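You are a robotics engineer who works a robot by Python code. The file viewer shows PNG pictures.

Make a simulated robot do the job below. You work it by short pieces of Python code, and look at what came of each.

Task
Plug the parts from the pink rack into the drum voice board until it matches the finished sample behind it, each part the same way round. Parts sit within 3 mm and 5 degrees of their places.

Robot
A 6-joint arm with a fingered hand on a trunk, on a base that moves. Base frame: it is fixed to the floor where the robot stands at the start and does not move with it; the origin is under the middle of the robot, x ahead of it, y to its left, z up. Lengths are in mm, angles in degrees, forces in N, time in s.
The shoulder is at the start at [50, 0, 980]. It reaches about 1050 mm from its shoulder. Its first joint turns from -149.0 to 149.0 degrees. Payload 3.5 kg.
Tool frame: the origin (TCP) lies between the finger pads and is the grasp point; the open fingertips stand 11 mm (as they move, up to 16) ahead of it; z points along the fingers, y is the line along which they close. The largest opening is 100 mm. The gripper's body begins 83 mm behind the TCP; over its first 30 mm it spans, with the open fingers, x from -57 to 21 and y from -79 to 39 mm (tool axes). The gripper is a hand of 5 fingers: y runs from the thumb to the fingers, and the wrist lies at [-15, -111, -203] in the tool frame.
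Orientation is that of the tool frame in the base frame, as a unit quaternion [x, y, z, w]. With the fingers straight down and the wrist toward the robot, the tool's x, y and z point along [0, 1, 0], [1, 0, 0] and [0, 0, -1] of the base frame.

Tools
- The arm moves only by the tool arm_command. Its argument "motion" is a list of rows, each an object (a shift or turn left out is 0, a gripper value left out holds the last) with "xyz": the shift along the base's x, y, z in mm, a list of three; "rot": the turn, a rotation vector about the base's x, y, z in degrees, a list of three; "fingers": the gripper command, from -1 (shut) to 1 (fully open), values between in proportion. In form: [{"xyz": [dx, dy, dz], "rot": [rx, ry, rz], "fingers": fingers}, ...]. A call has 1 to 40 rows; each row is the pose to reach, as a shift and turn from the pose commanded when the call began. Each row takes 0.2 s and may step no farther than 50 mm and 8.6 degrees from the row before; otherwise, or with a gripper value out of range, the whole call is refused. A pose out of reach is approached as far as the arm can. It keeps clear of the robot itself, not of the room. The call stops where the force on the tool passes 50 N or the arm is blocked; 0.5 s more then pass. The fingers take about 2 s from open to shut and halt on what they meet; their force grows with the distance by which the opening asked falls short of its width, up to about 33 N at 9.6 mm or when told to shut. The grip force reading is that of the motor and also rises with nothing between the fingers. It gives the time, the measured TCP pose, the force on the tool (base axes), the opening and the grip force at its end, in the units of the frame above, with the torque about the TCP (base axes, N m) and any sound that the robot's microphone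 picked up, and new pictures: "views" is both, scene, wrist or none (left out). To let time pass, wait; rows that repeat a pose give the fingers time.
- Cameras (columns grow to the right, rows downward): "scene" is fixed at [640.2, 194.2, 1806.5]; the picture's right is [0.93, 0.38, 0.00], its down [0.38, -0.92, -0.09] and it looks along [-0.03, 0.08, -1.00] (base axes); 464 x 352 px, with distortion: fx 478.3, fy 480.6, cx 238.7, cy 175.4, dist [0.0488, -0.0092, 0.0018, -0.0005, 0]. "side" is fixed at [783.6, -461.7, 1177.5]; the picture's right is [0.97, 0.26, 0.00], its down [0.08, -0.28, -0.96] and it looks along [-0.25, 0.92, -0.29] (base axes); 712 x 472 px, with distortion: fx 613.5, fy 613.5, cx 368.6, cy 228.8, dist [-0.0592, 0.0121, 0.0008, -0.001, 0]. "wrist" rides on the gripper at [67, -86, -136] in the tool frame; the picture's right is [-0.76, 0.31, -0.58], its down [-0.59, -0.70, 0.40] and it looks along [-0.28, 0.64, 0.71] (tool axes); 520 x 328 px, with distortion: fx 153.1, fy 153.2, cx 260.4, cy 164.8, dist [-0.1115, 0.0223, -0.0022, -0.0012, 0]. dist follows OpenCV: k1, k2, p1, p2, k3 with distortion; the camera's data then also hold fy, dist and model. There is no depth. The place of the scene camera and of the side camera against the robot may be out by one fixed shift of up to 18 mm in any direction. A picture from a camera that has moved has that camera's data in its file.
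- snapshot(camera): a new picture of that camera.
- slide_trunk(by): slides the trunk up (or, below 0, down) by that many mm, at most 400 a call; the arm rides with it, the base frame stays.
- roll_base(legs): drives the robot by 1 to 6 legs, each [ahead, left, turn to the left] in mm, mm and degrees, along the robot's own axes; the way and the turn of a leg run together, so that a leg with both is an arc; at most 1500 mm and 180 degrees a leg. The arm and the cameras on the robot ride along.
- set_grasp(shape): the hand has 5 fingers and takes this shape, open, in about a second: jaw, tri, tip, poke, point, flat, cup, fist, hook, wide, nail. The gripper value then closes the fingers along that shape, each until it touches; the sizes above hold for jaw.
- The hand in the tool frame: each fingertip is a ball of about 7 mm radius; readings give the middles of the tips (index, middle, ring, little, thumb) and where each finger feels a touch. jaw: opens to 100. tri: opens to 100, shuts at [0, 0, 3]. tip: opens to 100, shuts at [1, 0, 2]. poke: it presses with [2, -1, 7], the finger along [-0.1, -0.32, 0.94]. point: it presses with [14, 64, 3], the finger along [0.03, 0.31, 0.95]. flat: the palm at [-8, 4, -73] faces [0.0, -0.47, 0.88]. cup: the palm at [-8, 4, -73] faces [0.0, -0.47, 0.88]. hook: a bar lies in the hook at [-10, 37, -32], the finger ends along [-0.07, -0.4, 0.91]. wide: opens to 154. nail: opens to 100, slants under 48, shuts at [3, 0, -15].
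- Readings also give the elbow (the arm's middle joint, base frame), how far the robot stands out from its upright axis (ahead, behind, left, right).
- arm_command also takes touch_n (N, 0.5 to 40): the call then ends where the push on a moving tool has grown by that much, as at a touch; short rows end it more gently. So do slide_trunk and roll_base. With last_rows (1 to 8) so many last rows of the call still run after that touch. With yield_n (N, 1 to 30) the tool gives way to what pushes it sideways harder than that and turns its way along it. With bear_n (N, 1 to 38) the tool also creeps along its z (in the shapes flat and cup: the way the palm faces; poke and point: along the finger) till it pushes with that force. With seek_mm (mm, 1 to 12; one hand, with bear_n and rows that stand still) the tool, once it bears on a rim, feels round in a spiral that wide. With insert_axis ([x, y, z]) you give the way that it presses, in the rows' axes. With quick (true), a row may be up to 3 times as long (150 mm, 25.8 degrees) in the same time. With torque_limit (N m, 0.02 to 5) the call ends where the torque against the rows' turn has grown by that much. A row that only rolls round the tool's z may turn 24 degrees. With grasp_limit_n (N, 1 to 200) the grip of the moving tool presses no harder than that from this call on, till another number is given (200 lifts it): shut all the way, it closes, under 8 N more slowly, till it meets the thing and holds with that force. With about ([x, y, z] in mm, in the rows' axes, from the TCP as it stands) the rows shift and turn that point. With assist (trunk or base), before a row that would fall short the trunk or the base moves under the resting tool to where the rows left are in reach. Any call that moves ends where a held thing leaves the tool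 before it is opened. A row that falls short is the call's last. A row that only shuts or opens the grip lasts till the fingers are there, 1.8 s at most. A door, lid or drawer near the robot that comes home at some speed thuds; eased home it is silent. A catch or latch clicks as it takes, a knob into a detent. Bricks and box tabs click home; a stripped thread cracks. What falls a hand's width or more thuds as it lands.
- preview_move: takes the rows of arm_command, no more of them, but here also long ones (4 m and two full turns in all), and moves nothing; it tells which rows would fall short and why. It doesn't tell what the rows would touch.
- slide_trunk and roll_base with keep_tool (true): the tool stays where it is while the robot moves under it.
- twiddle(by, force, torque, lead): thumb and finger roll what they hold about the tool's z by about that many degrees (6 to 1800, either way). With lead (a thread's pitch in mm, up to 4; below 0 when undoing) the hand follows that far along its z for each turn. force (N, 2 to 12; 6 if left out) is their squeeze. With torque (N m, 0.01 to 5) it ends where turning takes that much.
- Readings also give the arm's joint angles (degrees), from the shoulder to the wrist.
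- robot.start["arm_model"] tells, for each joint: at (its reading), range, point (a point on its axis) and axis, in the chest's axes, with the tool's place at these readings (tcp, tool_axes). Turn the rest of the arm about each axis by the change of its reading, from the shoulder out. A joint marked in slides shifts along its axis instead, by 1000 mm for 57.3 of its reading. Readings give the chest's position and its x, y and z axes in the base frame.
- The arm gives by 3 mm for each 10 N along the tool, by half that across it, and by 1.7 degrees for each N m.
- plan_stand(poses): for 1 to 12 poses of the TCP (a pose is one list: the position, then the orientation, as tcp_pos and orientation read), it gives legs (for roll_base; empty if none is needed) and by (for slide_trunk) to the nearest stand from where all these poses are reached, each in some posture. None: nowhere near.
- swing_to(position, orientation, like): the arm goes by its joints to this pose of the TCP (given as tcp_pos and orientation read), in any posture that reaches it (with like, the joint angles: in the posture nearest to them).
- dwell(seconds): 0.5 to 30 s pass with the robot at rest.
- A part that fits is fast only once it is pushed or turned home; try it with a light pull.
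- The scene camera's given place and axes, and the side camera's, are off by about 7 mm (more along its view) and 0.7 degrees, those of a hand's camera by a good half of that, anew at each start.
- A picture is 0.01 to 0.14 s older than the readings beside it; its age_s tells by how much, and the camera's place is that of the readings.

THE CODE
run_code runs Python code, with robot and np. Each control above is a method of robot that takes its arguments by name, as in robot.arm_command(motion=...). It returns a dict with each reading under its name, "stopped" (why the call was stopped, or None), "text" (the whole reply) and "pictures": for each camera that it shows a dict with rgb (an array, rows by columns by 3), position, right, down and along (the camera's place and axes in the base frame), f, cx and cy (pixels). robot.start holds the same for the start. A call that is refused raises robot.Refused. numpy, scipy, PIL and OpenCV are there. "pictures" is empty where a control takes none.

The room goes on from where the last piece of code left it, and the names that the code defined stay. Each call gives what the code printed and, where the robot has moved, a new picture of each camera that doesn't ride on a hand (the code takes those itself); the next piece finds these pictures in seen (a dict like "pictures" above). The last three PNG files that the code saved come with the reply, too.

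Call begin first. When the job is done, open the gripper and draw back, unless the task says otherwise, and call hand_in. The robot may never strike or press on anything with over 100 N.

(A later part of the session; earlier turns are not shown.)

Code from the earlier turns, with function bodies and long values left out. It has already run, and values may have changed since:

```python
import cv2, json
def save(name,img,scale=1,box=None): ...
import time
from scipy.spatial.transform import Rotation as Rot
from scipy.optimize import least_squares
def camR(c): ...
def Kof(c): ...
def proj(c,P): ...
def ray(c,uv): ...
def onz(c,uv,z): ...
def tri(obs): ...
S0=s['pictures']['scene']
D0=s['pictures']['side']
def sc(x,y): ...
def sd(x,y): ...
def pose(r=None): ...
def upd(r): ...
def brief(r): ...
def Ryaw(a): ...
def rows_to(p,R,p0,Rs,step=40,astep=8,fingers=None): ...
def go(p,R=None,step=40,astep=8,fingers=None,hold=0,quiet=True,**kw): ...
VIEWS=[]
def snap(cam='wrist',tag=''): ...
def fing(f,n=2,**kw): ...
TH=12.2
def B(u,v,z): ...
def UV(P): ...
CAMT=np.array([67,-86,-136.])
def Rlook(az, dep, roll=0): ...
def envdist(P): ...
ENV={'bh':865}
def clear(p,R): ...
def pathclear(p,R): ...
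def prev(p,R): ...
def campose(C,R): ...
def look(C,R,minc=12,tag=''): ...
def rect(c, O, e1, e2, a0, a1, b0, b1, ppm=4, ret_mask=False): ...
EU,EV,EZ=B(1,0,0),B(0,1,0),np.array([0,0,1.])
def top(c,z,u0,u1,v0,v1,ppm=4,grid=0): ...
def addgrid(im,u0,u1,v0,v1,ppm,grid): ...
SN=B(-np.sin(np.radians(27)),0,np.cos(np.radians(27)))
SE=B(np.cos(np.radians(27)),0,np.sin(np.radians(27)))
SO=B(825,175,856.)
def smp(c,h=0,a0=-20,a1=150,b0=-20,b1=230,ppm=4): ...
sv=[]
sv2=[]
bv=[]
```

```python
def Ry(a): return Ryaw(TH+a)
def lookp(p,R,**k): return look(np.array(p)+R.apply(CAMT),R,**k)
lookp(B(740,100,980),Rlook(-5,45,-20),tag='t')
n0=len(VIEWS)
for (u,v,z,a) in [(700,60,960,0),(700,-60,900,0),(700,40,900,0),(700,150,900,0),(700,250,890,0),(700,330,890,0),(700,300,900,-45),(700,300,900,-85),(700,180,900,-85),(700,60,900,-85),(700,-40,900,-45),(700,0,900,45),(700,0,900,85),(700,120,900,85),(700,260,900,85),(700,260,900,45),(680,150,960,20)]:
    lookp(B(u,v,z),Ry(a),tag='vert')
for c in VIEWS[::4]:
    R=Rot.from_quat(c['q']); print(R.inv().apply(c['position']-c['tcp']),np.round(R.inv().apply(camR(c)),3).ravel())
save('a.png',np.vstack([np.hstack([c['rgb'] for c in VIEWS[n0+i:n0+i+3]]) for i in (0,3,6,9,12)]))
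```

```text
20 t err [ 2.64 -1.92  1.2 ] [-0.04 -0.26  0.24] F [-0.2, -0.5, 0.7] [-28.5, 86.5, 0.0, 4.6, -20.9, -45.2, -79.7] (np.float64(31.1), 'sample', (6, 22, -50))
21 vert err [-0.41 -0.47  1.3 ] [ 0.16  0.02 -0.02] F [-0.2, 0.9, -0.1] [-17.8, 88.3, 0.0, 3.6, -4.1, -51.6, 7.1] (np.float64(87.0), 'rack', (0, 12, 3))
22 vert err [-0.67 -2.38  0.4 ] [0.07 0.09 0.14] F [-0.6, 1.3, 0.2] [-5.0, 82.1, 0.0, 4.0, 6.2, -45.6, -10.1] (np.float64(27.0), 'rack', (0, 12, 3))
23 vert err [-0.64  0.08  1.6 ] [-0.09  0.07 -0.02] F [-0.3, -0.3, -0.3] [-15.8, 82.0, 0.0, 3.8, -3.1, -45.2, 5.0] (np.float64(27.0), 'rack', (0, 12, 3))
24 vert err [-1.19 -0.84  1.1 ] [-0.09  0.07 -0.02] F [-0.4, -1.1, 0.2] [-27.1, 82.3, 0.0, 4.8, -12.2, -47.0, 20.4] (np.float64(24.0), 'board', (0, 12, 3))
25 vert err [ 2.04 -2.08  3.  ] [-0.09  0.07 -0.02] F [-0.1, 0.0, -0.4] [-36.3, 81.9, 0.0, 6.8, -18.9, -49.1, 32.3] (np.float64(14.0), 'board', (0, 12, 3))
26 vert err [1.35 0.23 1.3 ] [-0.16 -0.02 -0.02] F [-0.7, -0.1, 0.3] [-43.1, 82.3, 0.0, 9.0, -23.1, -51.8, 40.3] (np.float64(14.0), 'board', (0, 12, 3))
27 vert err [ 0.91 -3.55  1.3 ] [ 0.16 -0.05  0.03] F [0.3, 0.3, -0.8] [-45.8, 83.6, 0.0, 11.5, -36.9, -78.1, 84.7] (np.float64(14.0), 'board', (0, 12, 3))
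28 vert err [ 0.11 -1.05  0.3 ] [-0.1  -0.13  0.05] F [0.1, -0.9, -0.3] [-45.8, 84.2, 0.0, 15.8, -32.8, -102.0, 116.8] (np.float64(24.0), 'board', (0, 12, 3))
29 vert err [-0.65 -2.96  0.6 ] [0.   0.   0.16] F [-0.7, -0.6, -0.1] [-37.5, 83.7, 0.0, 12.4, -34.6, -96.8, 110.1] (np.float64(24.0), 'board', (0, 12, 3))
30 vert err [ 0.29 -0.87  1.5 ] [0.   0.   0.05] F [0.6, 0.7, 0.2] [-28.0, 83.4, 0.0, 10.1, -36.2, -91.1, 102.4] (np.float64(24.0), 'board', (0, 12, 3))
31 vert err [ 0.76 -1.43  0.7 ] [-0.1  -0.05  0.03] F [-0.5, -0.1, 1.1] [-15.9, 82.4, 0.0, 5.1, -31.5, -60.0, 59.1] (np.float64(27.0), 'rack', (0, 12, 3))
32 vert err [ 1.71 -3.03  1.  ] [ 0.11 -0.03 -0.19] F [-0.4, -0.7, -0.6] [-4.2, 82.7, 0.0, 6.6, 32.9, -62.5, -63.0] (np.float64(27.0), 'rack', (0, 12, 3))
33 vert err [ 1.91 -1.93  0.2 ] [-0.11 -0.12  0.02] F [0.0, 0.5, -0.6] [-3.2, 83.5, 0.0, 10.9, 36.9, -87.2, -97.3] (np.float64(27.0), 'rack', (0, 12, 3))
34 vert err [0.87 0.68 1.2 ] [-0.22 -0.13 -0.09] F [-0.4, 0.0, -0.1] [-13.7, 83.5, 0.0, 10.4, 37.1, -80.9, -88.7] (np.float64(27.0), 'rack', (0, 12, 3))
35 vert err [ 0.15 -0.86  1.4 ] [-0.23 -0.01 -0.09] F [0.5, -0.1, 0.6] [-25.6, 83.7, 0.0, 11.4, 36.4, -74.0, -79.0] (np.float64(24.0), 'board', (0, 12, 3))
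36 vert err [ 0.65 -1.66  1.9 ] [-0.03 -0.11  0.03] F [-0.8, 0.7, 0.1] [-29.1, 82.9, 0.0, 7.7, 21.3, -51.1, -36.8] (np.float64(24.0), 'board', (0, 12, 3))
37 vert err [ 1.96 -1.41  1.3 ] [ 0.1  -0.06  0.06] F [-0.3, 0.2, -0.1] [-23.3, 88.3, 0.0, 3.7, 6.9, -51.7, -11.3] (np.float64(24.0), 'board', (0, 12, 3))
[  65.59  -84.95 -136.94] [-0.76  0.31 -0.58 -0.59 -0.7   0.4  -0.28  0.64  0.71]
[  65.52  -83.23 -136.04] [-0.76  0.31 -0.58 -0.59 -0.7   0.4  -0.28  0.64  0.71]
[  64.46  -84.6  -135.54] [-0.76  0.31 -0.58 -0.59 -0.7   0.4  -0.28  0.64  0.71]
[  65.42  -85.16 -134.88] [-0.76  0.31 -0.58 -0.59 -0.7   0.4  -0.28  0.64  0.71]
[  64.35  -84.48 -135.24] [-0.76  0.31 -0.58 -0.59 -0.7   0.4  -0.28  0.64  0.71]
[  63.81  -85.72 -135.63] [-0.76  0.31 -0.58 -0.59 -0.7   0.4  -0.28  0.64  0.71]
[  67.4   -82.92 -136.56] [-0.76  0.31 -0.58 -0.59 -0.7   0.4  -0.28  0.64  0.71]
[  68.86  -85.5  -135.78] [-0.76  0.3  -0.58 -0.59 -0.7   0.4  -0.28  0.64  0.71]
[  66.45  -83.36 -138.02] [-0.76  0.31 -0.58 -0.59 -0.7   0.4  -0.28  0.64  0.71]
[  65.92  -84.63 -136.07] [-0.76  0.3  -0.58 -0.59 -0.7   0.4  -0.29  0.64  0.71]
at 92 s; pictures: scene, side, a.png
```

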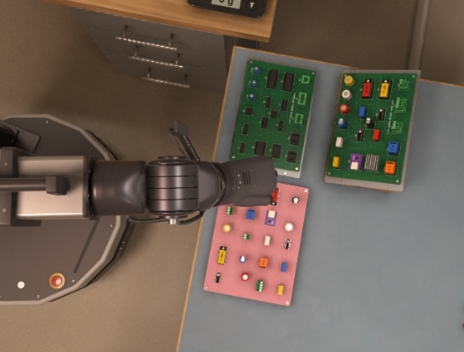

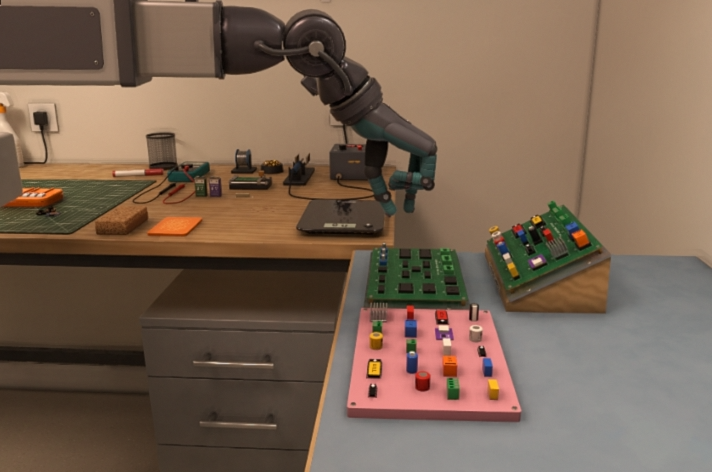

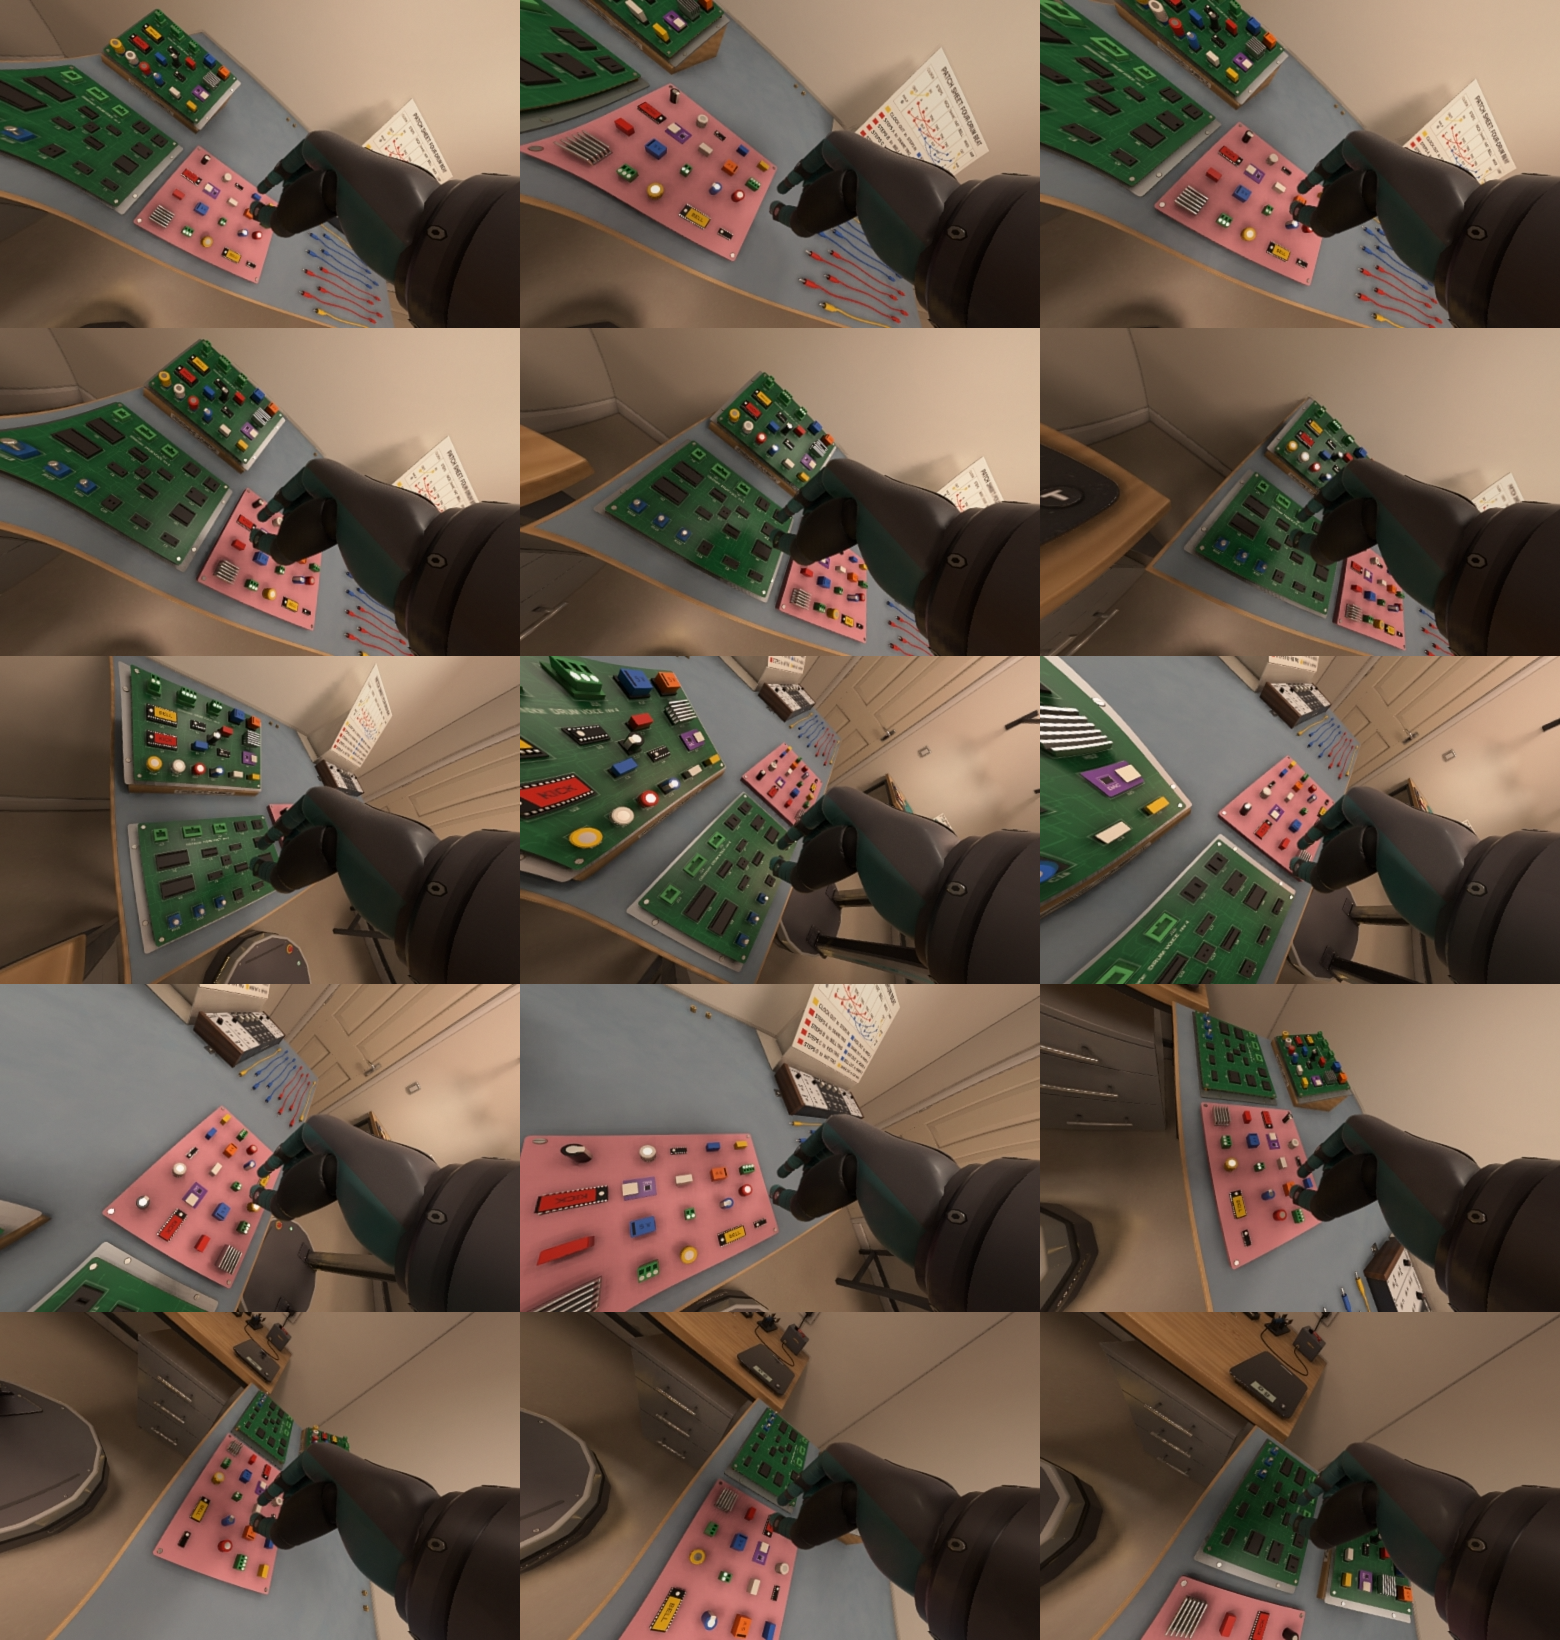

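```python
Rc=Rot.from_matrix([ (Rot.from_quat(c['q']).inv().as_matrix()@camR(c).T) for c in VIEWS]).mean()
tc=np.mean([Rot.from_quat(c['q']).inv().apply(c['position']-c['tcp']) for c in VIEWS],0)
print(tc,Rc.as_matrix().T)
for i,c in enumerate(VIEWS):
    Rt=Rot.from_matrix(camR(c).T)*Rc.inv(); pt=c['position']-Rt.apply(tc)
    print(i,'cam-cmd',pt-c['cmdp'],'tcp-cmd',c['tcp']-c['cmdp'],'cam-tcp',pt-c['tcp'],'rot cam-cmd',(Rt*c['cmdR'].inv()).as_rotvec(degrees=True),'rot cam-q',(Rt*Rot.from_quat(c['q']).inv()).as_rotvec(degrees=True))
```

```text
[  65.98  -84.94 -136.09] [[-0.76  0.31 -0.58]
 [-0.59 -0.7   0.4 ]
 [-0.28  0.64  0.71]]
0 cam-cmd [ 2.72 -0.04  0.6 ] tcp-cmd [ 2.7  0.6 -0.3] cam-tcp [ 0.02 -0.64  0.9 ] rot cam-cmd [ 0.11  0.01 -0.31] rot cam-q [-0.05 -0.   -0.08]
1 cam-cmd [ 2.3  -1.91  0.14] tcp-cmd [ 2.52 -2.51 -0.76] cam-tcp [-0.22  0.6   0.9 ] rot cam-cmd [-0.4  -0.11  0.04] rot cam-q [-0.17 -0.01  0.09]
2 cam-cmd [ 2.55 -2.06  2.39] tcp-cmd [ 1.59 -0.79  2.7 ] cam-tcp [ 0.96 -1.27 -0.3 ] rot cam-cmd [-0.15  0.27 -0.16] rot cam-q [ 0.02 -0.    0.12]
3 cam-cmd [ 0.96 -2.11  1.73] tcp-cmd [ 0.51 -1.64  0.6 ] cam-tcp [ 0.45 -0.47  1.13] rot cam-cmd [-0.13  0.29 -0.12] rot cam-q [ 0.02  0.01 -0.  ]
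4 cam-cmd [ 1.48 -0.    1.9 ] tcp-cmd [ 0.63 -1.5   1.7 ] cam-tcp [0.85 1.49 0.2 ] rot cam-cmd [-0.19  0.26 -0.14] rot cam-q [-0.04 -0.02 -0.02]
5 cam-cmd [ 1.93 -2.22  2.13] tcp-cmd [ 0.14 -1.31  2.2 ] cam-tcp [ 1.79 -0.91 -0.07] rot cam-cmd [-0.09 -0.04 -0.08] rot cam-q [0.03 0.05 0.02]
6 cam-cmd [ 1.93 -2.39  1.36] tcp-cmd [ 1.62 -0.76  0.4 ] cam-tcp [ 0.31 -1.63  0.96] rot cam-cmd [-0.04 -0.08 -0.15] rot cam-q [ 0.08  0.01 -0.05]
7 cam-cmd [ 2.88 -0.77  1.1 ] tcp-cmd [ 1.29 -0.03  1.  ] cam-tcp [ 1.59 -0.74  0.1 ] rot cam-cmd [ 0.01 -0.16 -0.12] rot cam-q [ 0.1  -0.22 -0.  ]
8 cam-cmd [ 3.35 -0.16  1.38] tcp-cmd [ 2.24 -0.43  0.4 ] cam-tcp [1.11 0.26 0.98] rot cam-cmd [ 0.    0.15 -0.09] rot cam-q [0.09 0.09 0.03]
9 cam-cmd [1.75 0.5  1.85] tcp-cmd [ 1.24 -0.24  2.87] cam-tcp [ 0.51  0.74 -1.01] rot cam-cmd [ 0.02 -0.08  0.11] rot cam-q [-0.12  0.07  0.13]
10 cam-cmd [ 3.62 -1.61  2.16] tcp-cmd [ 1.67 -1.09  1.64] cam-tcp [ 1.95 -0.52  0.52] rot cam-cmd [-0.26  0.2   0.  ] rot cam-q [-0.14  0.15 -0.03]
11 cam-cmd [ 1.58 -2.25  2.73] tcp-cmd [ 0.47 -1.9   1.94] cam-tcp [ 1.11 -0.35  0.79] rot cam-cmd [-0.14  0.19  0.12] rot cam-q [ 0.18  0.09 -0.06]
12 cam-cmd [ 1.18 -0.51  1.09] tcp-cmd [ 0.06 -0.21  1.24] cam-tcp [ 1.12 -0.3  -0.15] rot cam-cmd [-0.27  0.19  0.12] rot cam-q [-0.08 -0.01  0.16]
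13 cam-cmd [ 1.07 -0.6   3.13] tcp-cmd [0.64 0.06 1.14] cam-tcp [ 0.43 -0.66  1.99] rot cam-cmd [-0.16  0.08  0.09] rot cam-q [ 0.01  0.01 -0.04]
14 cam-cmd [ 0.79 -2.69  2.  ] tcp-cmd [-0.21 -3.07  2.46] cam-tcp [ 0.99  0.38 -0.46] rot cam-cmd [0.03 0.09 0.13] rot cam-q [ 0.05 -0.02  0.19]
15 cam-cmd [ 1.45 -2.29  4.05] tcp-cmd [ 1.53 -3.77  2.76] cam-tcp [-0.07  1.48  1.3 ] rot cam-cmd [-0.15 -0.13 -0.04] rot cam-q [-0.07 -0.08 -0.04]
16 cam-cmd [ 2.44 -2.19  1.35] tcp-cmd [ 0.72 -2.48  0.76] cam-tcp [1.72 0.28 0.6 ] rot cam-cmd [-0.11 -0.02  0.02] rot cam-q [-0.03  0.03  0.02]
17 cam-cmd [ 2.27 -2.27  0.09] tcp-cmd [ 0.8  -1.77  0.26] cam-tcp [ 1.47 -0.5  -0.17] rot cam-cmd [-0.29 -0.02 -0.13] rot cam-q [-0.11  0.02 -0.08]
18 cam-cmd [ 1.83 -2.48  2.48] tcp-cmd [ 1.81 -2.26  2.26] cam-tcp [ 0.02 -0.22  0.22] rot cam-cmd [-0.3  -0.05 -0.2 ] rot cam-q [-0.08 -0.09  0.03]
19 cam-cmd [ 1.74 -1.8   0.69] tcp-cmd [ 1.26 -2.06  0.26] cam-tcp [0.48 0.26 0.44] rot cam-cmd [-0.27  0.05 -0.21] rot cam-q [ 0.03 -0.04 -0.08]
20 cam-cmd [ 4.29 -2.07  2.99] tcp-cmd [ 2.64 -1.92  1.2 ] cam-tcp [ 1.65 -0.15  1.79] rot cam-cmd [ 0.   -0.28  0.13] rot cam-q [ 0.04 -0.01 -0.11]
21 cam-cmd [ 1.72 -0.03  2.38] tcp-cmd [-0.41 -0.47  1.3 ] cam-tcp [2.13 0.44 1.08] rot cam-cmd [ 0.12  0.08 -0.06] rot cam-q [-0.04  0.06 -0.04]
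22 cam-cmd [ 0.82 -0.66  2.03] tcp-cmd [-0.67 -2.38  0.4 ] cam-tcp [1.49 1.72 1.63] rot cam-cmd [0.01 0.1  0.08] rot cam-q [-0.06  0.01 -0.06]
23 cam-cmd [-0.47 -0.98  0.94] tcp-cmd [-0.64  0.08  1.6 ] cam-tcp [ 0.17 -1.05 -0.66] rot cam-cmd [-0.09  0.08 -0.01] rot cam-q [0.   0.01 0.01]
24 cam-cmd [0.61 1.19 1.57] tcp-cmd [-1.19 -0.84  1.1 ] cam-tcp [1.8  2.03 0.47] rot cam-cmd [-0.05  0.05  0.05] rot cam-q [ 0.04 -0.03  0.07]
25 cam-cmd [1.15 0.05 3.08] tcp-cmd [ 2.04 -2.08  3.  ] cam-tcp [-0.89  2.13  0.08] rot cam-cmd [-0.03  0.03  0.02] rot cam-q [ 0.06 -0.04  0.04]
26 cam-cmd [1.36 1.49 1.84] tcp-cmd [1.35 0.23 1.3 ] cam-tcp [0.02 1.26 0.54] rot cam-cmd [-0.05  0.07  0.01] rot cam-q [0.11 0.09 0.03]
27 cam-cmd [0.73 0.17 2.03] tcp-cmd [ 0.91 -3.55  1.3 ] cam-tcp [-0.18  3.72  0.73] rot cam-cmd [ 0.01  0.1  -0.06] rot cam-q [-0.14  0.14 -0.09]
28 cam-cmd [2.48 0.31 0.07] tcp-cmd [ 0.11 -1.05  0.3 ] cam-tcp [ 2.37  1.36 -0.23] rot cam-cmd [-0.14 -0.13 -0.08] rot cam-q [-0.05 -0.   -0.12]
29 cam-cmd [1.89 0.09 0.38] tcp-cmd [-0.65 -2.96  0.6 ] cam-tcp [ 2.54  3.05 -0.22] rot cam-cmd [-0.05 -0.03  0.11] rot cam-q [-0.05 -0.03 -0.06]
30 cam-cmd [1.42 0.19 2.26] tcp-cmd [ 0.29 -0.87  1.5 ] cam-tcp [1.13 1.06 0.76] rot cam-cmd [ 0.02 -0.03  0.04] rot cam-q [ 0.02 -0.03 -0.01]
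31 cam-cmd [1.85 0.52 2.03] tcp-cmd [ 0.76 -1.43  0.7 ] cam-tcp [1.1  1.95 1.33] rot cam-cmd [-0.19  0.03  0.12] rot cam-q [-0.09  0.09  0.09]
32 cam-cmd [ 2.08 -1.41  2.87] tcp-cmd [ 1.71 -3.03  1.  ] cam-tcp [0.38 1.62 1.87] rot cam-cmd [ 0.13  0.01 -0.2 ] rot cam-q [ 0.02  0.04 -0.  ]
33 cam-cmd [ 2.24 -2.34  1.35] tcp-cmd [ 1.91 -1.93  0.2 ] cam-tcp [ 0.33 -0.41  1.15] rot cam-cmd [-0.12 -0.14  0.14] rot cam-q [-0.01 -0.02  0.11]
34 cam-cmd [ 2.44 -0.29  2.57] tcp-cmd [0.87 0.68 1.2 ] cam-tcp [ 1.57 -0.97  1.37] rot cam-cmd [-0.31  0.03  0.04] rot cam-q [-0.09  0.16  0.13]
35 cam-cmd [ 0.73 -0.81  0.93] tcp-cmd [ 0.15 -0.86  1.4 ] cam-tcp [ 0.57  0.05 -0.47] rot cam-cmd [-0.1   0.02 -0.06] rot cam-q [0.13 0.03 0.03]
36 cam-cmd [ 1.04 -1.71  1.93] tcp-cmd [ 0.65 -1.66  1.9 ] cam-tcp [ 0.38 -0.05  0.03] rot cam-cmd [-0.07 -0.15 -0.08] rot cam-q [-0.04 -0.04 -0.11]
37 cam-cmd [ 1.15 -0.64  1.79] tcp-cmd [ 1.96 -1.41  1.3 ] cam-tcp [-0.81  0.77  0.49] rot cam-cmd [ 0.12  0.05 -0.08] rot cam-q [ 0.02  0.11 -0.14]
at 92 s; pictures: none, as the robot has not moved
```

```python
# hand mask from views with the same finger pose
st=np.array([c['rgb'] for c in VIEWS[1:]],float)
mx=np.percentile(st.mean(3),80,axis=0)
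HM=np.zeros((328,520),np.uint8)
poly=np.array([(246,196),(254,180),(275,158),(300,135),(322,126),(370,142),(410,155),(445,178),(470,170),(520,168),(520,328),(398,328),(388,285),(350,255),(333,222),(290,243),(270,238),(246,218)])
cv2.fillPoly(HM,[poly],1)
im=VIEWS[22]['rgb'].copy();cv2.polylines(im,[poly],True,(255,255,0));save('c.png',im,2)
save('a.png',np.hstack([top(VIEWS[i],821,610,790,150,400,3,20) for i in (10,12,24)]))
save('b.png',np.hstack([top(VIEWS[i],819,610,810,-110,150,3,20) for i in (15,22,31)]))
```

```text
at 92 s; pictures: c.png, a.png, b.png
```

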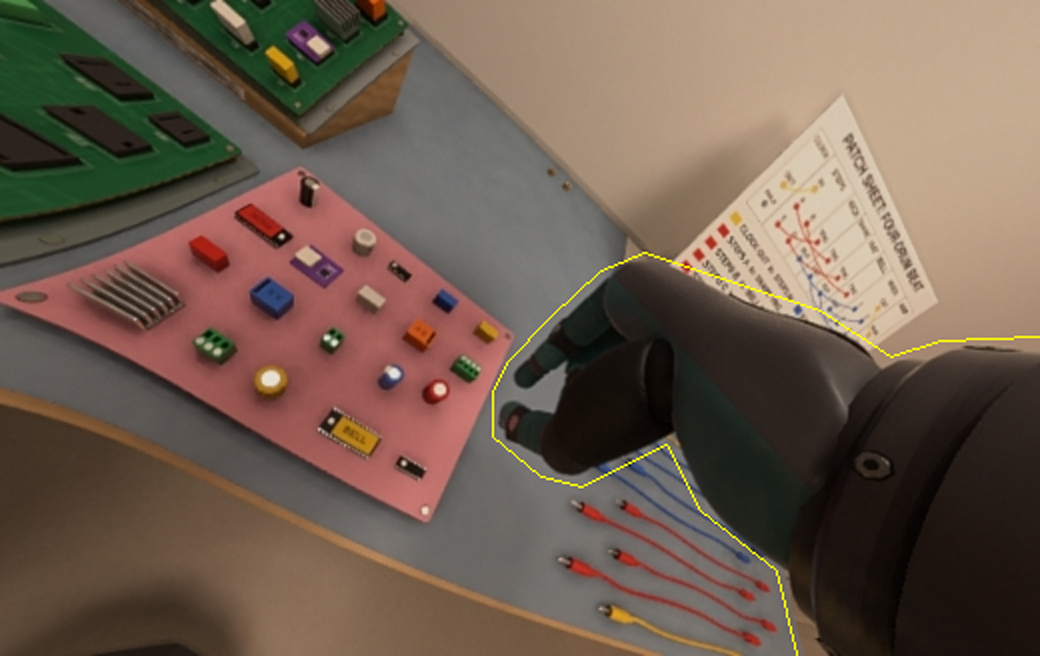

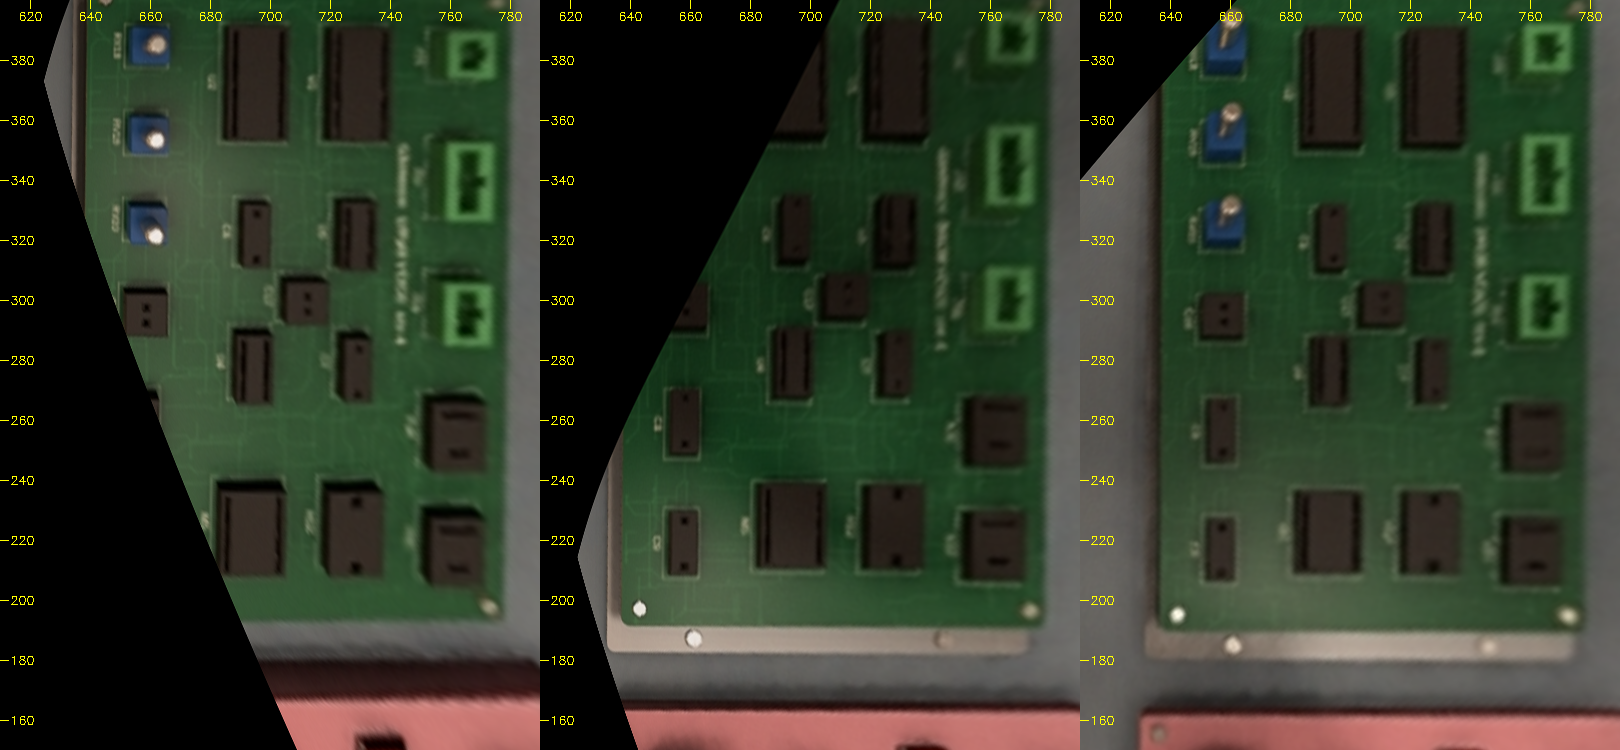

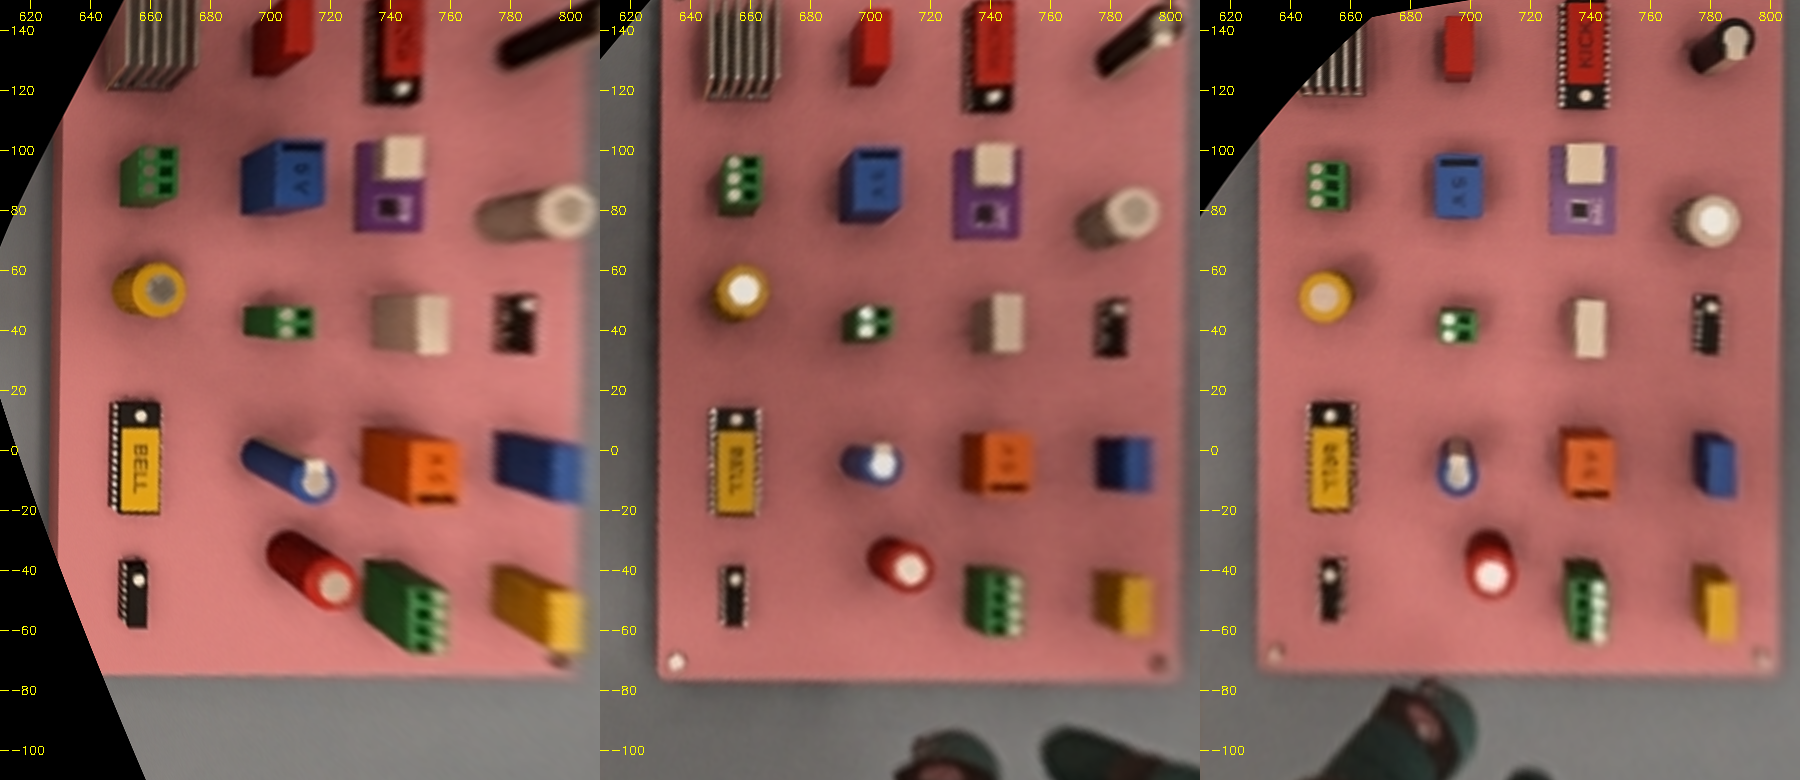

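```python
NV=len(VIEWS)
tcn=np.array([67,-86,-136.])
def prior_pose(c):
    Rt=Rot.from_matrix(camR(c).T)*Rc.inv(); pt=c['position']-Rt.apply(tcn)
    Rq=Rot.from_quat(c['q'])
    return pt,Rt,c['tcp'],Rq
print(np.mean([prior_pose(c)[0]-c['tcp'] for c in VIEWS],0),np.std([prior_pose(c)[0]-c['tcp'] for c in VIEWS],0))
def mkcam(c,p,R,he=None):
    he=HE if he is None else he
    Rm=(R*Rot.from_rotvec(he[3:6])*Rc).as_matrix()
    d=dict(c); d['position']=p+R.apply(tcn+he[:3]); d['right'],d['down'],d['along']=Rm.T; d['p']=p; d['R']=R
    return d
HE=np.zeros(6)
def meanpose(c):
    pt,Rt,pq,Rq=prior_pose(c)
    return (pt+pq)/2,Rot.from_rotvec(0.35*(Rq*Rt.inv()).as_rotvec())*Rt
CV=[mkcam(c,*meanpose(c)) for c in VIEWS]
LM=[]
def lm(n,u,v,z,h): LM.append({'n':n,'P':B(u,v,z),'h':h})
for i,(u,v) in enumerate([(635,-70),(796,-70),(636,156),(797,156)]): lm('rs%d'%i,u,v,819,4.5)
for i,(u,v) in enumerate([(642,196),(773,196),(643,401),(774,400)]): lm('bs%d'%i,u,v,822,4)
lm('belldot',653,10,824,6);lm('bell',653,-8,824,7);lm('ic1',653,-43,824,4);lm('ic2',779,47,824,4);lm('kickdot',738,120,824,6);lm('kick',738,138,824,7)
lm('dac',738,80,823,8);lm('dacw',738,95,828,8);lm('yk',651,51,837,6);lm('wk',779,76,837,6);lm('rk',705,-36,837,6);lm('brel',695,91,835,7);lm('orel',738,-9,835,7)
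lm('t3',652,88,836,6);lm('t2',695,41,836,5);lm('t4',738,-50,836,6)
for v in (345,325,305,290): lm('txt%d'%v,744,v,821,7)
for n,u,v in [('c5',656,218),('c3',656,258),('c16',657,296),('u4',693,278),('c6',693,322),('c17',710,299),('c7',727,277),('u3',727,322)]: lm(n,u,v,823,13)
for n,u,v in [('m1',692,223),('hs',726,223),('k1',760,217),('k2',760,255)]: lm(n,u,v,823,16)
for n,u,v in [('u2',694,358),('u1',728,358),('u2b',694,385),('u1b',728,385)]: lm(n,u,v,823,14)
for n,u,v in [('j3',760,297),('j4',760,341),('j2',760,382)]: lm(n,u,v,829,9)
for n,u,v in [('l5',647,218),('l3',647,258),('l16',646,296),('lr20',646,325),('lr19',646,355),('lr18',646,384)]: lm(n,u,v,821,5)
PPM=3
def patch(c,P,h):
    im,m=rect(c,P,EU,EV,-h,h+1e-6,-h-1e-6,h,PPM,True)
    return im.astype(np.float32),m.all()
def res_at(c,P):
    q=proj(c,[P,P+EU,P+EV]);J=np.array([q[1]-q[0],q[2]-q[0]]);return np.linalg.svd(J)[1][1]
def visible(c,P,h,mask=None):
    mask=HM if mask is None else mask
    d=P-c['position']
    if d@c['along']<10 or -d[2]/np.linalg.norm(d)<0.55: return False
    if np.linalg.norm(d)/(d@c['along'])>2.6: return False
    q=proj(c,[P+EU*a*h+EV*b*h for a in(-1,0,1) for b in(-1,0,1)])
    if q.min()<3 or q[:,0].max()>516 or q[:,1].max()>324: return False
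    if mask[q[:,1].astype(int),q[:,0].astype(int)].any(): return False
    return res_at(c,P)>0.42
def match(c,L,srch,tpl=None):
    tpl=L['tpl'] if tpl is None else tpl
    im,ok=patch(c,L['P'],L['h']+srch)
    r=cv2.matchTemplate(im,tpl,cv2.TM_CCOEFF_NORMED)
    y,x=np.unravel_index(r.argmax(),r.shape)
    if x in(0,r.shape[1]-1) or y in(0,r.shape[0]-1): return None
    fx=(r[y,x-1]-r[y,x+1])/(2*(r[y,x-1]-2*r[y,x]+r[y,x+1]));fy=(r[y-1,x]-r[y+1,x])/(2*(r[y-1,x]-2*r[y,x]+r[y+1,x]))
    du=(x+fx)/PPM-srch;dv=-((y+fy)/PPM-srch)
    return L['P']+EU*du+EV*dv,r[y,x]
def observe(srch,thr=.6,avg=False):
    obs=[]
    for j,L in enumerate(LM):
        vs=[i for i,c in enumerate(CV) if visible(c,L['P'],L['h'])]
        if len(vs)<3: continue
        if avg: L['tpl']=np.mean([patch(CV[i],L['P'],L['h'])[0] for i in vs],0)
        else:
            ref=max(vs,key=lambda i:min(res_at(CV[i],L['P']),1.2)*(-(L['P']-CV[i]['position'])[2]/np.linalg.norm(L['P']-CV[i]['position']))**4)
            L['tpl']=patch(CV[ref],L['P'],L['h'])[0]
        for i in vs:
            m=match(CV[i],L,srch)
            if m and m[1]>thr: obs.append((i,j,proj(CV[i],m[0])[0],m[1]))
    return obs
from scipy.sparse import lil_matrix
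def BA(obs,sp=0.5,sr=0.07,fs=1.0):
    global HE,CV
    n=len(CV);m=len(LM);pri=[meanpose(c) for c in VIEWS[:n]]
    oi=np.array([o[0] for o in obs]);oj=np.array([o[1] for o in obs]);ouv=np.array([o[2] for o in obs])
    P0=np.array([L['P'] for L in LM]);pp=np.array([p for p,R in pri]);RR=Rot.concatenate([R for p,R in pri])
    c0=VIEWS[0];k1,k2,p1,p2,k3=c0['dist']
    def f(x,raw=False):
        he=x[:6]*[1,1,1,.01,.01,.01];d=x[6:6+6*n].reshape(n,6);P=P0+x[6+6*n:].reshape(m,3)
        R=Rot.from_rotvec(d[:,3:]*.01)*RR;C=pp+d[:,:3]+R.apply(tcn+he[:3]);M=(R*Rot.from_rotvec(he[3:])*Rc).as_matrix()
        q=np.einsum('nij,ni->nj',M[oi],P[oj]-C[oi]);X=q[:,0]/q[:,2];Y=q[:,1]/q[:,2];r2=X*X+Y*Y;dd=1+k1*r2+k2*r2*r2
        e=np.stack([c0['f']*(X*dd+2*p1*X*Y+p2*(r2+2*X*X))+c0['cx'],c0['fy']*(Y*dd+p1*(r2+2*Y*Y)+2*p2*X*Y)+c0['cy']],1)-ouv
        if raw: return e
        e=e/0.35; w=(1+(e**2).sum(1)/(2*fs)**2)**-0.4
        return np.r_[(e*w[:,None]).ravel(),(d[:,:3]/sp).ravel(),(d[:,3:]*.01/np.radians(sr)).ravel(),x[6+6*n:]/50,x[:3]/5,x[3:6]/1]
    x0=np.zeros(6+6*n+3*m);x0[:6]=HE/[1,1,1,.01,.01,.01]
    r=least_squares(f,x0,method='lm')
    x=r.x;HE=x[:6]*[1,1,1,.01,.01,.01];d=x[6:6+6*n].reshape(n,6)
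    CV=[mkcam(VIEWS[i],pp[i]+d[i,:3],Rot.from_rotvec(d[i,3:]*.01)*RR[i]) for i in range(n)]
    for j,L in enumerate(LM): L['P']=P0[j]+x[6+6*n:].reshape(m,3)[j]
    e=f(x,True);cov=np.linalg.inv(r.jac.T@r.jac)
    print('obs',len(obs),'med',np.median(np.linalg.norm(e,axis=1)),'HE',HE[:3],np.degrees(HE[3:]),'sd',np.sqrt(np.diag(cov)[:3]),'pose sd',d[:,:3].std(0),np.degrees(d[:,3:].std(0)*.01))
    return e,d
t=time.time()
obs=observe(6,.65);e,d=BA(obs);print(time.time()-t)
obs=observe(3,.65);e,d=BA(obs);print(time.time()-t)
```

```text
[1.65 0.77 0.87] [0.76 0.95 0.72]
obs 502 med 0.13320880784884473 HE [3.67 2.16 2.94] [-0.02 -0.51  0.04] sd [0.25 0.24 0.25] pose sd [0.38 0.36 0.27] [0.02 0.02 0.02]
14.873025894165039
obs 542 med 0.13236140028299725 HE [3.66 2.19 2.95] [-0.02 -0.5   0.05] sd [0.24 0.24 0.26] pose sd [0.39 0.36 0.28] [0.01 0.02 0.02]
24.993481636047363
at 92 s; pictures: none, as the robot has not moved
```

```python
obs=observe(2,.7,avg=True);e,d=BA(obs)
for j,L in enumerate(LM):
    k=[i for i,o in enumerate(obs) if o[1]==j]
    print(L['n'],UV(L['P']),len(k),np.round(np.median(np.linalg.norm(e[k],axis=1)),2) if k else '')
def blend(z,u0,u1,v0,v1,ppm=6,views=None,minres=0.9,pw=4,med=False):
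    acc=0;W=0
    for c in (views or CV):
        P=B((u0+u1)/2,(v0+v1)/2,z)
        a=np.arange(u0,u1,1/ppm);b=np.arange(v1,v0,-1/ppm);A,Bb=np.meshgrid(a,b);P=(A[...,None]*EU+Bb[...,None]*EV+EZ*z).reshape(-1,3)
        dd=P-c['position'];dist=np.linalg.norm(dd,axis=1);ca=dd@c['along']/dist
        uv=proj(c,P).reshape(len(b),len(a),2).astype(np.float32)
        ok=((ca>0.36).reshape(A.shape))&(uv[...,0]>2)&(uv[...,0]<517)&(uv[...,1]>2)&(uv[...,1]<325)
        if not ok.any(): continue
        uv[~ok]=-50
        ok&=cv2.remap(HM,uv[...,0],uv[...,1],cv2.INTER_NEAREST)==0
        im=cv2.remap(c['rgb'],uv[...,0],uv[...,1],cv2.INTER_CUBIC).astype(float)
        sn=(-dd[:,2]/dist).clip(0); res=(153/dist/np.maximum(ca,.5)*sn).reshape(A.shape)
        w=ok*res**pw*(sn.reshape(A.shape)>0.5)
        w=w*cv2.GaussianBlur(cv2.erode(ok.astype(np.uint8),np.ones((15,15))).astype(float),(0,0),5)
        acc=acc+im*w[...,None];W=W+w
    return (acc/np.maximum(W,1e-9)[...,None]).clip(0,255).astype(np.uint8)
def gam(im,g=0.6): return (255*(im/255.)**g).astype(np.uint8)
im=blend(823,630,785,185,410,6)
save('a.png',addgrid(gam(im),630,785,185,410,6,10))
```

```text
obs 593 med 0.12883052811547907 HE [3.63 2.16 2.92] [-0.03 -0.5   0.04] sd [0.23 0.23 0.26] pose sd [0.4  0.36 0.28] [0.01 0.02 0.02]
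rs0 [632.2  -62.15 810.28] 4 0.14
rs1 [798.52 -66.75 813.12] 4 0.23
rs2 [638.6  156.12 813.88] 7 0.12
rs3 [800.89 154.2  813.4 ] 7 0.16
bs0 [643.66 195.27 815.45] 13 0.11
bs1 [775.26 194.41 815.23] 14 0.16
bs2 [644.57 400.85 815.26] 7 0.16
bs3 [776.09 397.7  815.53] 9 0.18
belldot [651.62  11.31 817.07] 13 0.13
bell [651.39  -6.82 816.95] 11 0.2
ic1 [656.42 -44.17 817.15] 9 0.12
ic2 [783.04  46.66 817.09] 9 0.13
kickdot [741.61 121.15 817.25] 16 0.11
kick [739.29 134.6  816.09] 12 0.14
dac [741.21  80.02 814.95] 17 0.19
dacw [742.04  96.16 817.95] 17 0.16
yk [652.63  50.45 828.94] 10 0.09
wk [781.91  70.88 828.29] 9 0.3
rk [708.  -36.3 828.4] 10 0.13
brel [698.03  91.5  827.65] 15 0.15
orel [741.52  -8.55 827.54] 10 0.13
t3 [653.86  88.66 826.81] 13 0.13
t2 [697.72  39.9  826.77] 17 0.07
t4 [742.71 -50.93 826.62] 9 0.1
txt345 [745.38 341.65 814.36] 12 0.08
txt325 [746.13 323.67 814.09] 13 0.12
txt305 [746.04 303.55 814.15] 13 0.13
txt290 [745.88 288.17 814.23] 12 0.1
c5 [658.27 216.86 815.12] 13 0.1
c3 [656.91 256.64 815.01] 10 0.12
c16 [657.73 295.58 814.72] 10 0.11
u4 [694.51 276.98 815.02] 13 0.11
c6 [695.29 322.44 814.77] 12 0.05
c17 [710.87 297.52 814.69] 13 0.05
c7 [727.93 274.53 814.91] 14 0.09
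u3 [728.17 317.24 814.96] 11 0.14
m1 [694.67 221.77 815.43] 12 0.21
hs [726.47 219.29 814.94] 14 0.19
k1 [761.56 213.46 815.24] 13 0.16
k2 [761.94 252.37 815.08] 13 0.13
u2 [701.25 357.55 814.89] 11 0.13
u1 [729.11 354.09 814.8 ] 11 0.13
u2b [699.61 384.96 816.7 ] 8 0.31
u1b [728.36 382.3  815.55] 10 0.06
j3 [762.23 295.18 821.55] 11 0.12
j4 [761.67 337.84 821.47] 11 0.13
j2 [761.96 379.24 821.61] 9 0.14
l5 [649.06 217.37 814.46] 13 0.13
l3 [647.44 257.05 814.38] 13 0.13
l16 [647.18 296.02 814.29] 11 0.09
lr20 [646.8  325.5  814.61] 9 0.16
lr19 [647.66 354.45 814.34] 9 0.08
lr18 [647.51 383.61 814.05] 7 0.09
at 92 s; pictures: a.png
```

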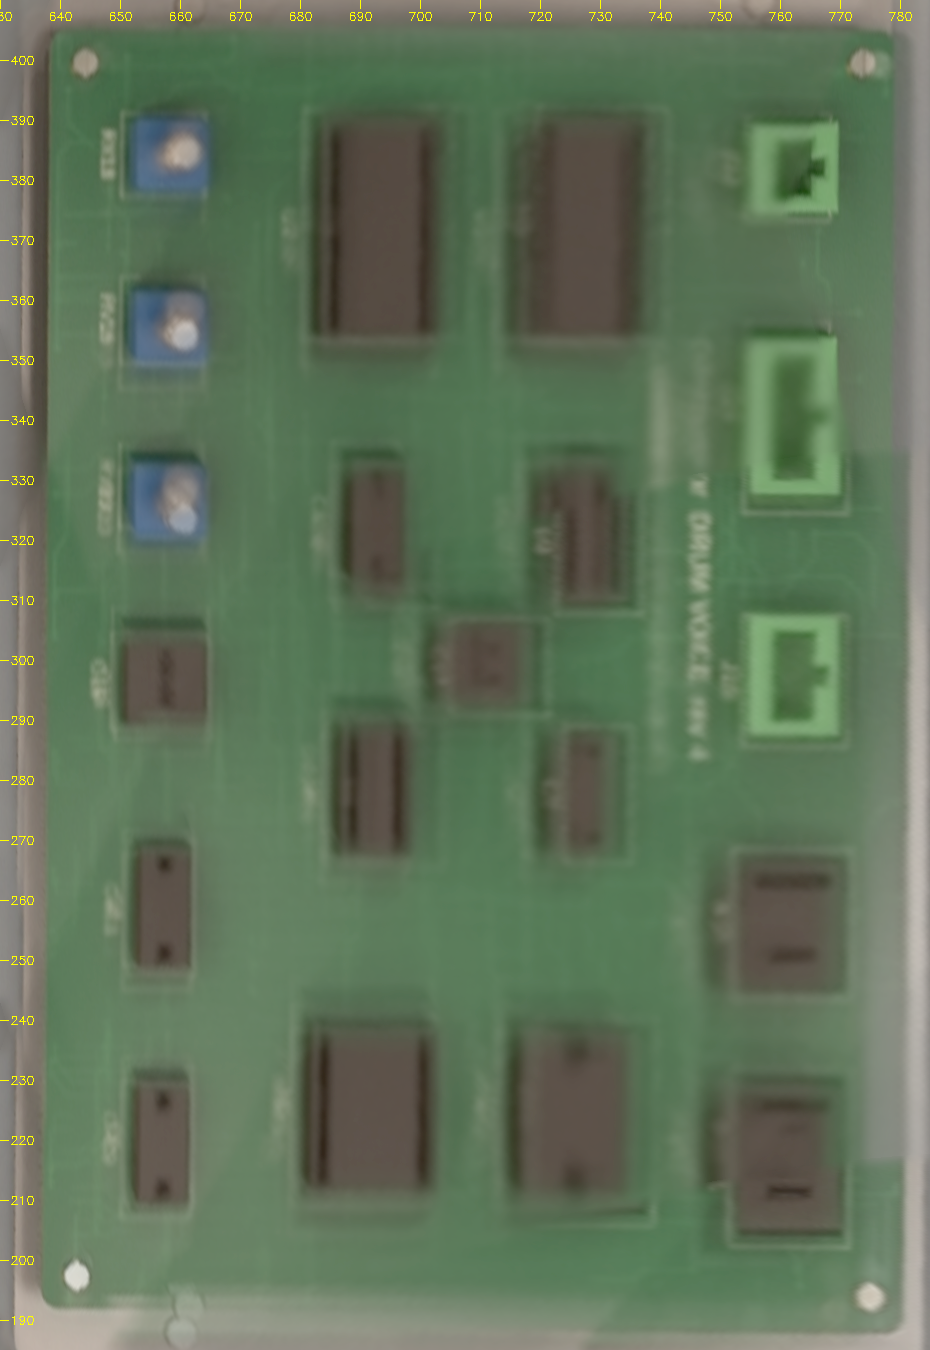

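```python
def envdist(P):
    u,v,z=UV(P)
    def box(lo,hi): 
        q=np.maximum(np.maximum(np.array(lo)-[u,v,z],np.array([u,v,z])-hi),0); return np.linalg.norm(q)
    d={'table':box([595,-700,0],[1200,435,803]),'rack':box([628,-78,790],[806,165,838]),'board':box([632,178,790],[783,415,ENV['bh']]),'wall':1120-u,'desk':box([-500,440,0],[720,1200,850])}
    n=np.array([-np.sin(np.radians(27)),0,np.cos(np.radians(27))]);e=np.array([n[2],0,-n[0]]);o=np.array([838,194,836.])
    q=np.array([u,v,z])-o; l=np.array([q@e,q[1],q@n])
    d['sample']=np.linalg.norm(np.maximum(np.maximum(np.array([-15,-25,-100])-l,l-[150,225,30]),0))
    return d
ENV['bh']=832
n1=len(VIEWS)
lookp(B(700,200,930),Ry(0),tag='vert')
for C,R in [(B(640,330,960),Rlook(-20,40)),(B(690,400,915),Rlook(-60,36)),(B(690,425,905),Rlook(-80,36)),(B(735,425,905),Rlook(-80,36)),(B(775,425,910),Rlook(-85,36)),(B(775,370,910),Rlook(-85,36)),(B(730,370,905),Rlook(-80,36)),(B(680,370,905),Rlook(-80,36)),(B(680,310,910),Rlook(-80,36)),(B(730,310,910),Rlook(-80,36)),(B(775,310,910),Rlook(-85,36)),(B(775,260,910),Rlook(-85,36)),(B(715,260,910),Rlook(-80,36))]:
    look(C,R,tag='bclose')
for c in VIEWS[len(CV):]: CV.append(mkcam(c,*meanpose(c)))
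save('a.png',np.vstack([np.hstack([gam(top(c,818,630,785,185,410,2.5)) for c in CV[n1+i:n1+i+4]]) for i in (2,6,10) if len(CV)>=n1+i+4]))
```

```text
38 vert err [ 0.67 -2.81  1.3 ] [-0.02  0.16  0.14] F [0.7, -0.6, -0.5] [-31.6, 85.5, 0.0, 5.5, -14.6, -51.2, 24.9] (np.float64(87.0), 'board', (0, 12, 3))
39 bclose err [ 1.72 -1.59  1.28] [-0.11 -0.07 -0.05] F [-0.1, 0.1, -0.2] [-42.9, 80.9, 0.0, 12.9, -46.7, -54.5, -20.1] (np.float64(37.6), 'sample', (0, 12, 3))
40 bclose err [ 0.68 -0.88  0.18] [ 0.16 -0.14 -0.22] F [0.3, 0.2, 0.0] [-45.0, 78.7, 0.0, 18.1, -53.9, -85.6, 11.2] (np.float64(24.4), 'sample', (6, 22, -50))
41 bclose err [ 0.34 -2.07  0.78] [-0.19  0.1  -0.19] F [-0.6, 0.2, -0.4] [-46.0, 78.2, 0.0, 19.1, -49.0, -101.6, 23.9] (np.float64(19.3), 'board', (0, 12, 3))
would fall short: row 1, 2 (row 1: joint 3 at its end (1 is at the shoulder); short by 18.0 mm and 0.0 degrees; no clear posture reaches the last pose from here; it does with the base 71.0 mm ahead and 71.0 to the left; it does with the tool turned by [24.0, -15.0, 10.0] degrees about the base axes; with assist the robot looks for a place from which the rows are in reach)
fingertips at the last pose, as now bent (base frame): [[691.0, 404.0, 860.0], [682.0, 431.0, 893.0], [684.0, 431.0, 911.0], [689.0, 433.0, 921.0], [668.0, 408.0, 869.0]]
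NOT CLEAR (np.float64(4.0), 'sample', (8, 25, -75))
NOT CLEAR (np.float64(4.0), 'sample', (8, 25, -75))
42 bclose err [-0.28 -2.97  1.28] [ 0.   -0.15 -0.29] F [-0.6, -0.2, 0.0] [-41.2, 78.3, 0.0, 19.3, -50.6, -97.9, 21.1] (np.float64(15.2), 'sample', (8, 25, -75))
43 bclose err [ 0.69 -1.8   0.28] [ 0.   -0.29 -0.21] F [-0.1, -0.1, 0.2] [-43.0, 77.5, 0.0, 16.9, -50.0, -98.7, 22.8] (np.float64(15.2), 'sample', (8, 25, -75))
44 bclose err [-0.19 -2.75  0.28] [ 0.03 -0.07 -0.15] F [-1.2, 0.1, 0.6] [-38.9, 77.5, 0.0, 15.2, -51.1, -95.7, 20.3] (np.float64(15.8), 'rack', (0, 12, 3))
45 bclose err [ 1.04 -5.02  1.08] [ 0.03 -0.07 -0.15] F [0.4, 0.7, 0.3] [-37.2, 78.2, 0.0, 17.7, -51.7, -94.8, 18.6] (np.float64(18.3), 'rack', (0, 12, 3))
NOT CLEAR (np.float64(4.0), 'sample', (8, 25, -75))
NOT CLEAR (np.float64(11.9), 'sample', (8, 25, -75))
46 bclose err [ 0.53 -2.08  1.48] [ 0.03 -0.07 -0.15] F [-0.7, 0.1, 0.3] [-34.3, 77.8, 0.0, 15.9, -52.4, -92.2, 17.2] (np.float64(18.3), 'rack', (0, 12, 3))
at 105 s; pictures: scene, side, a.png
```

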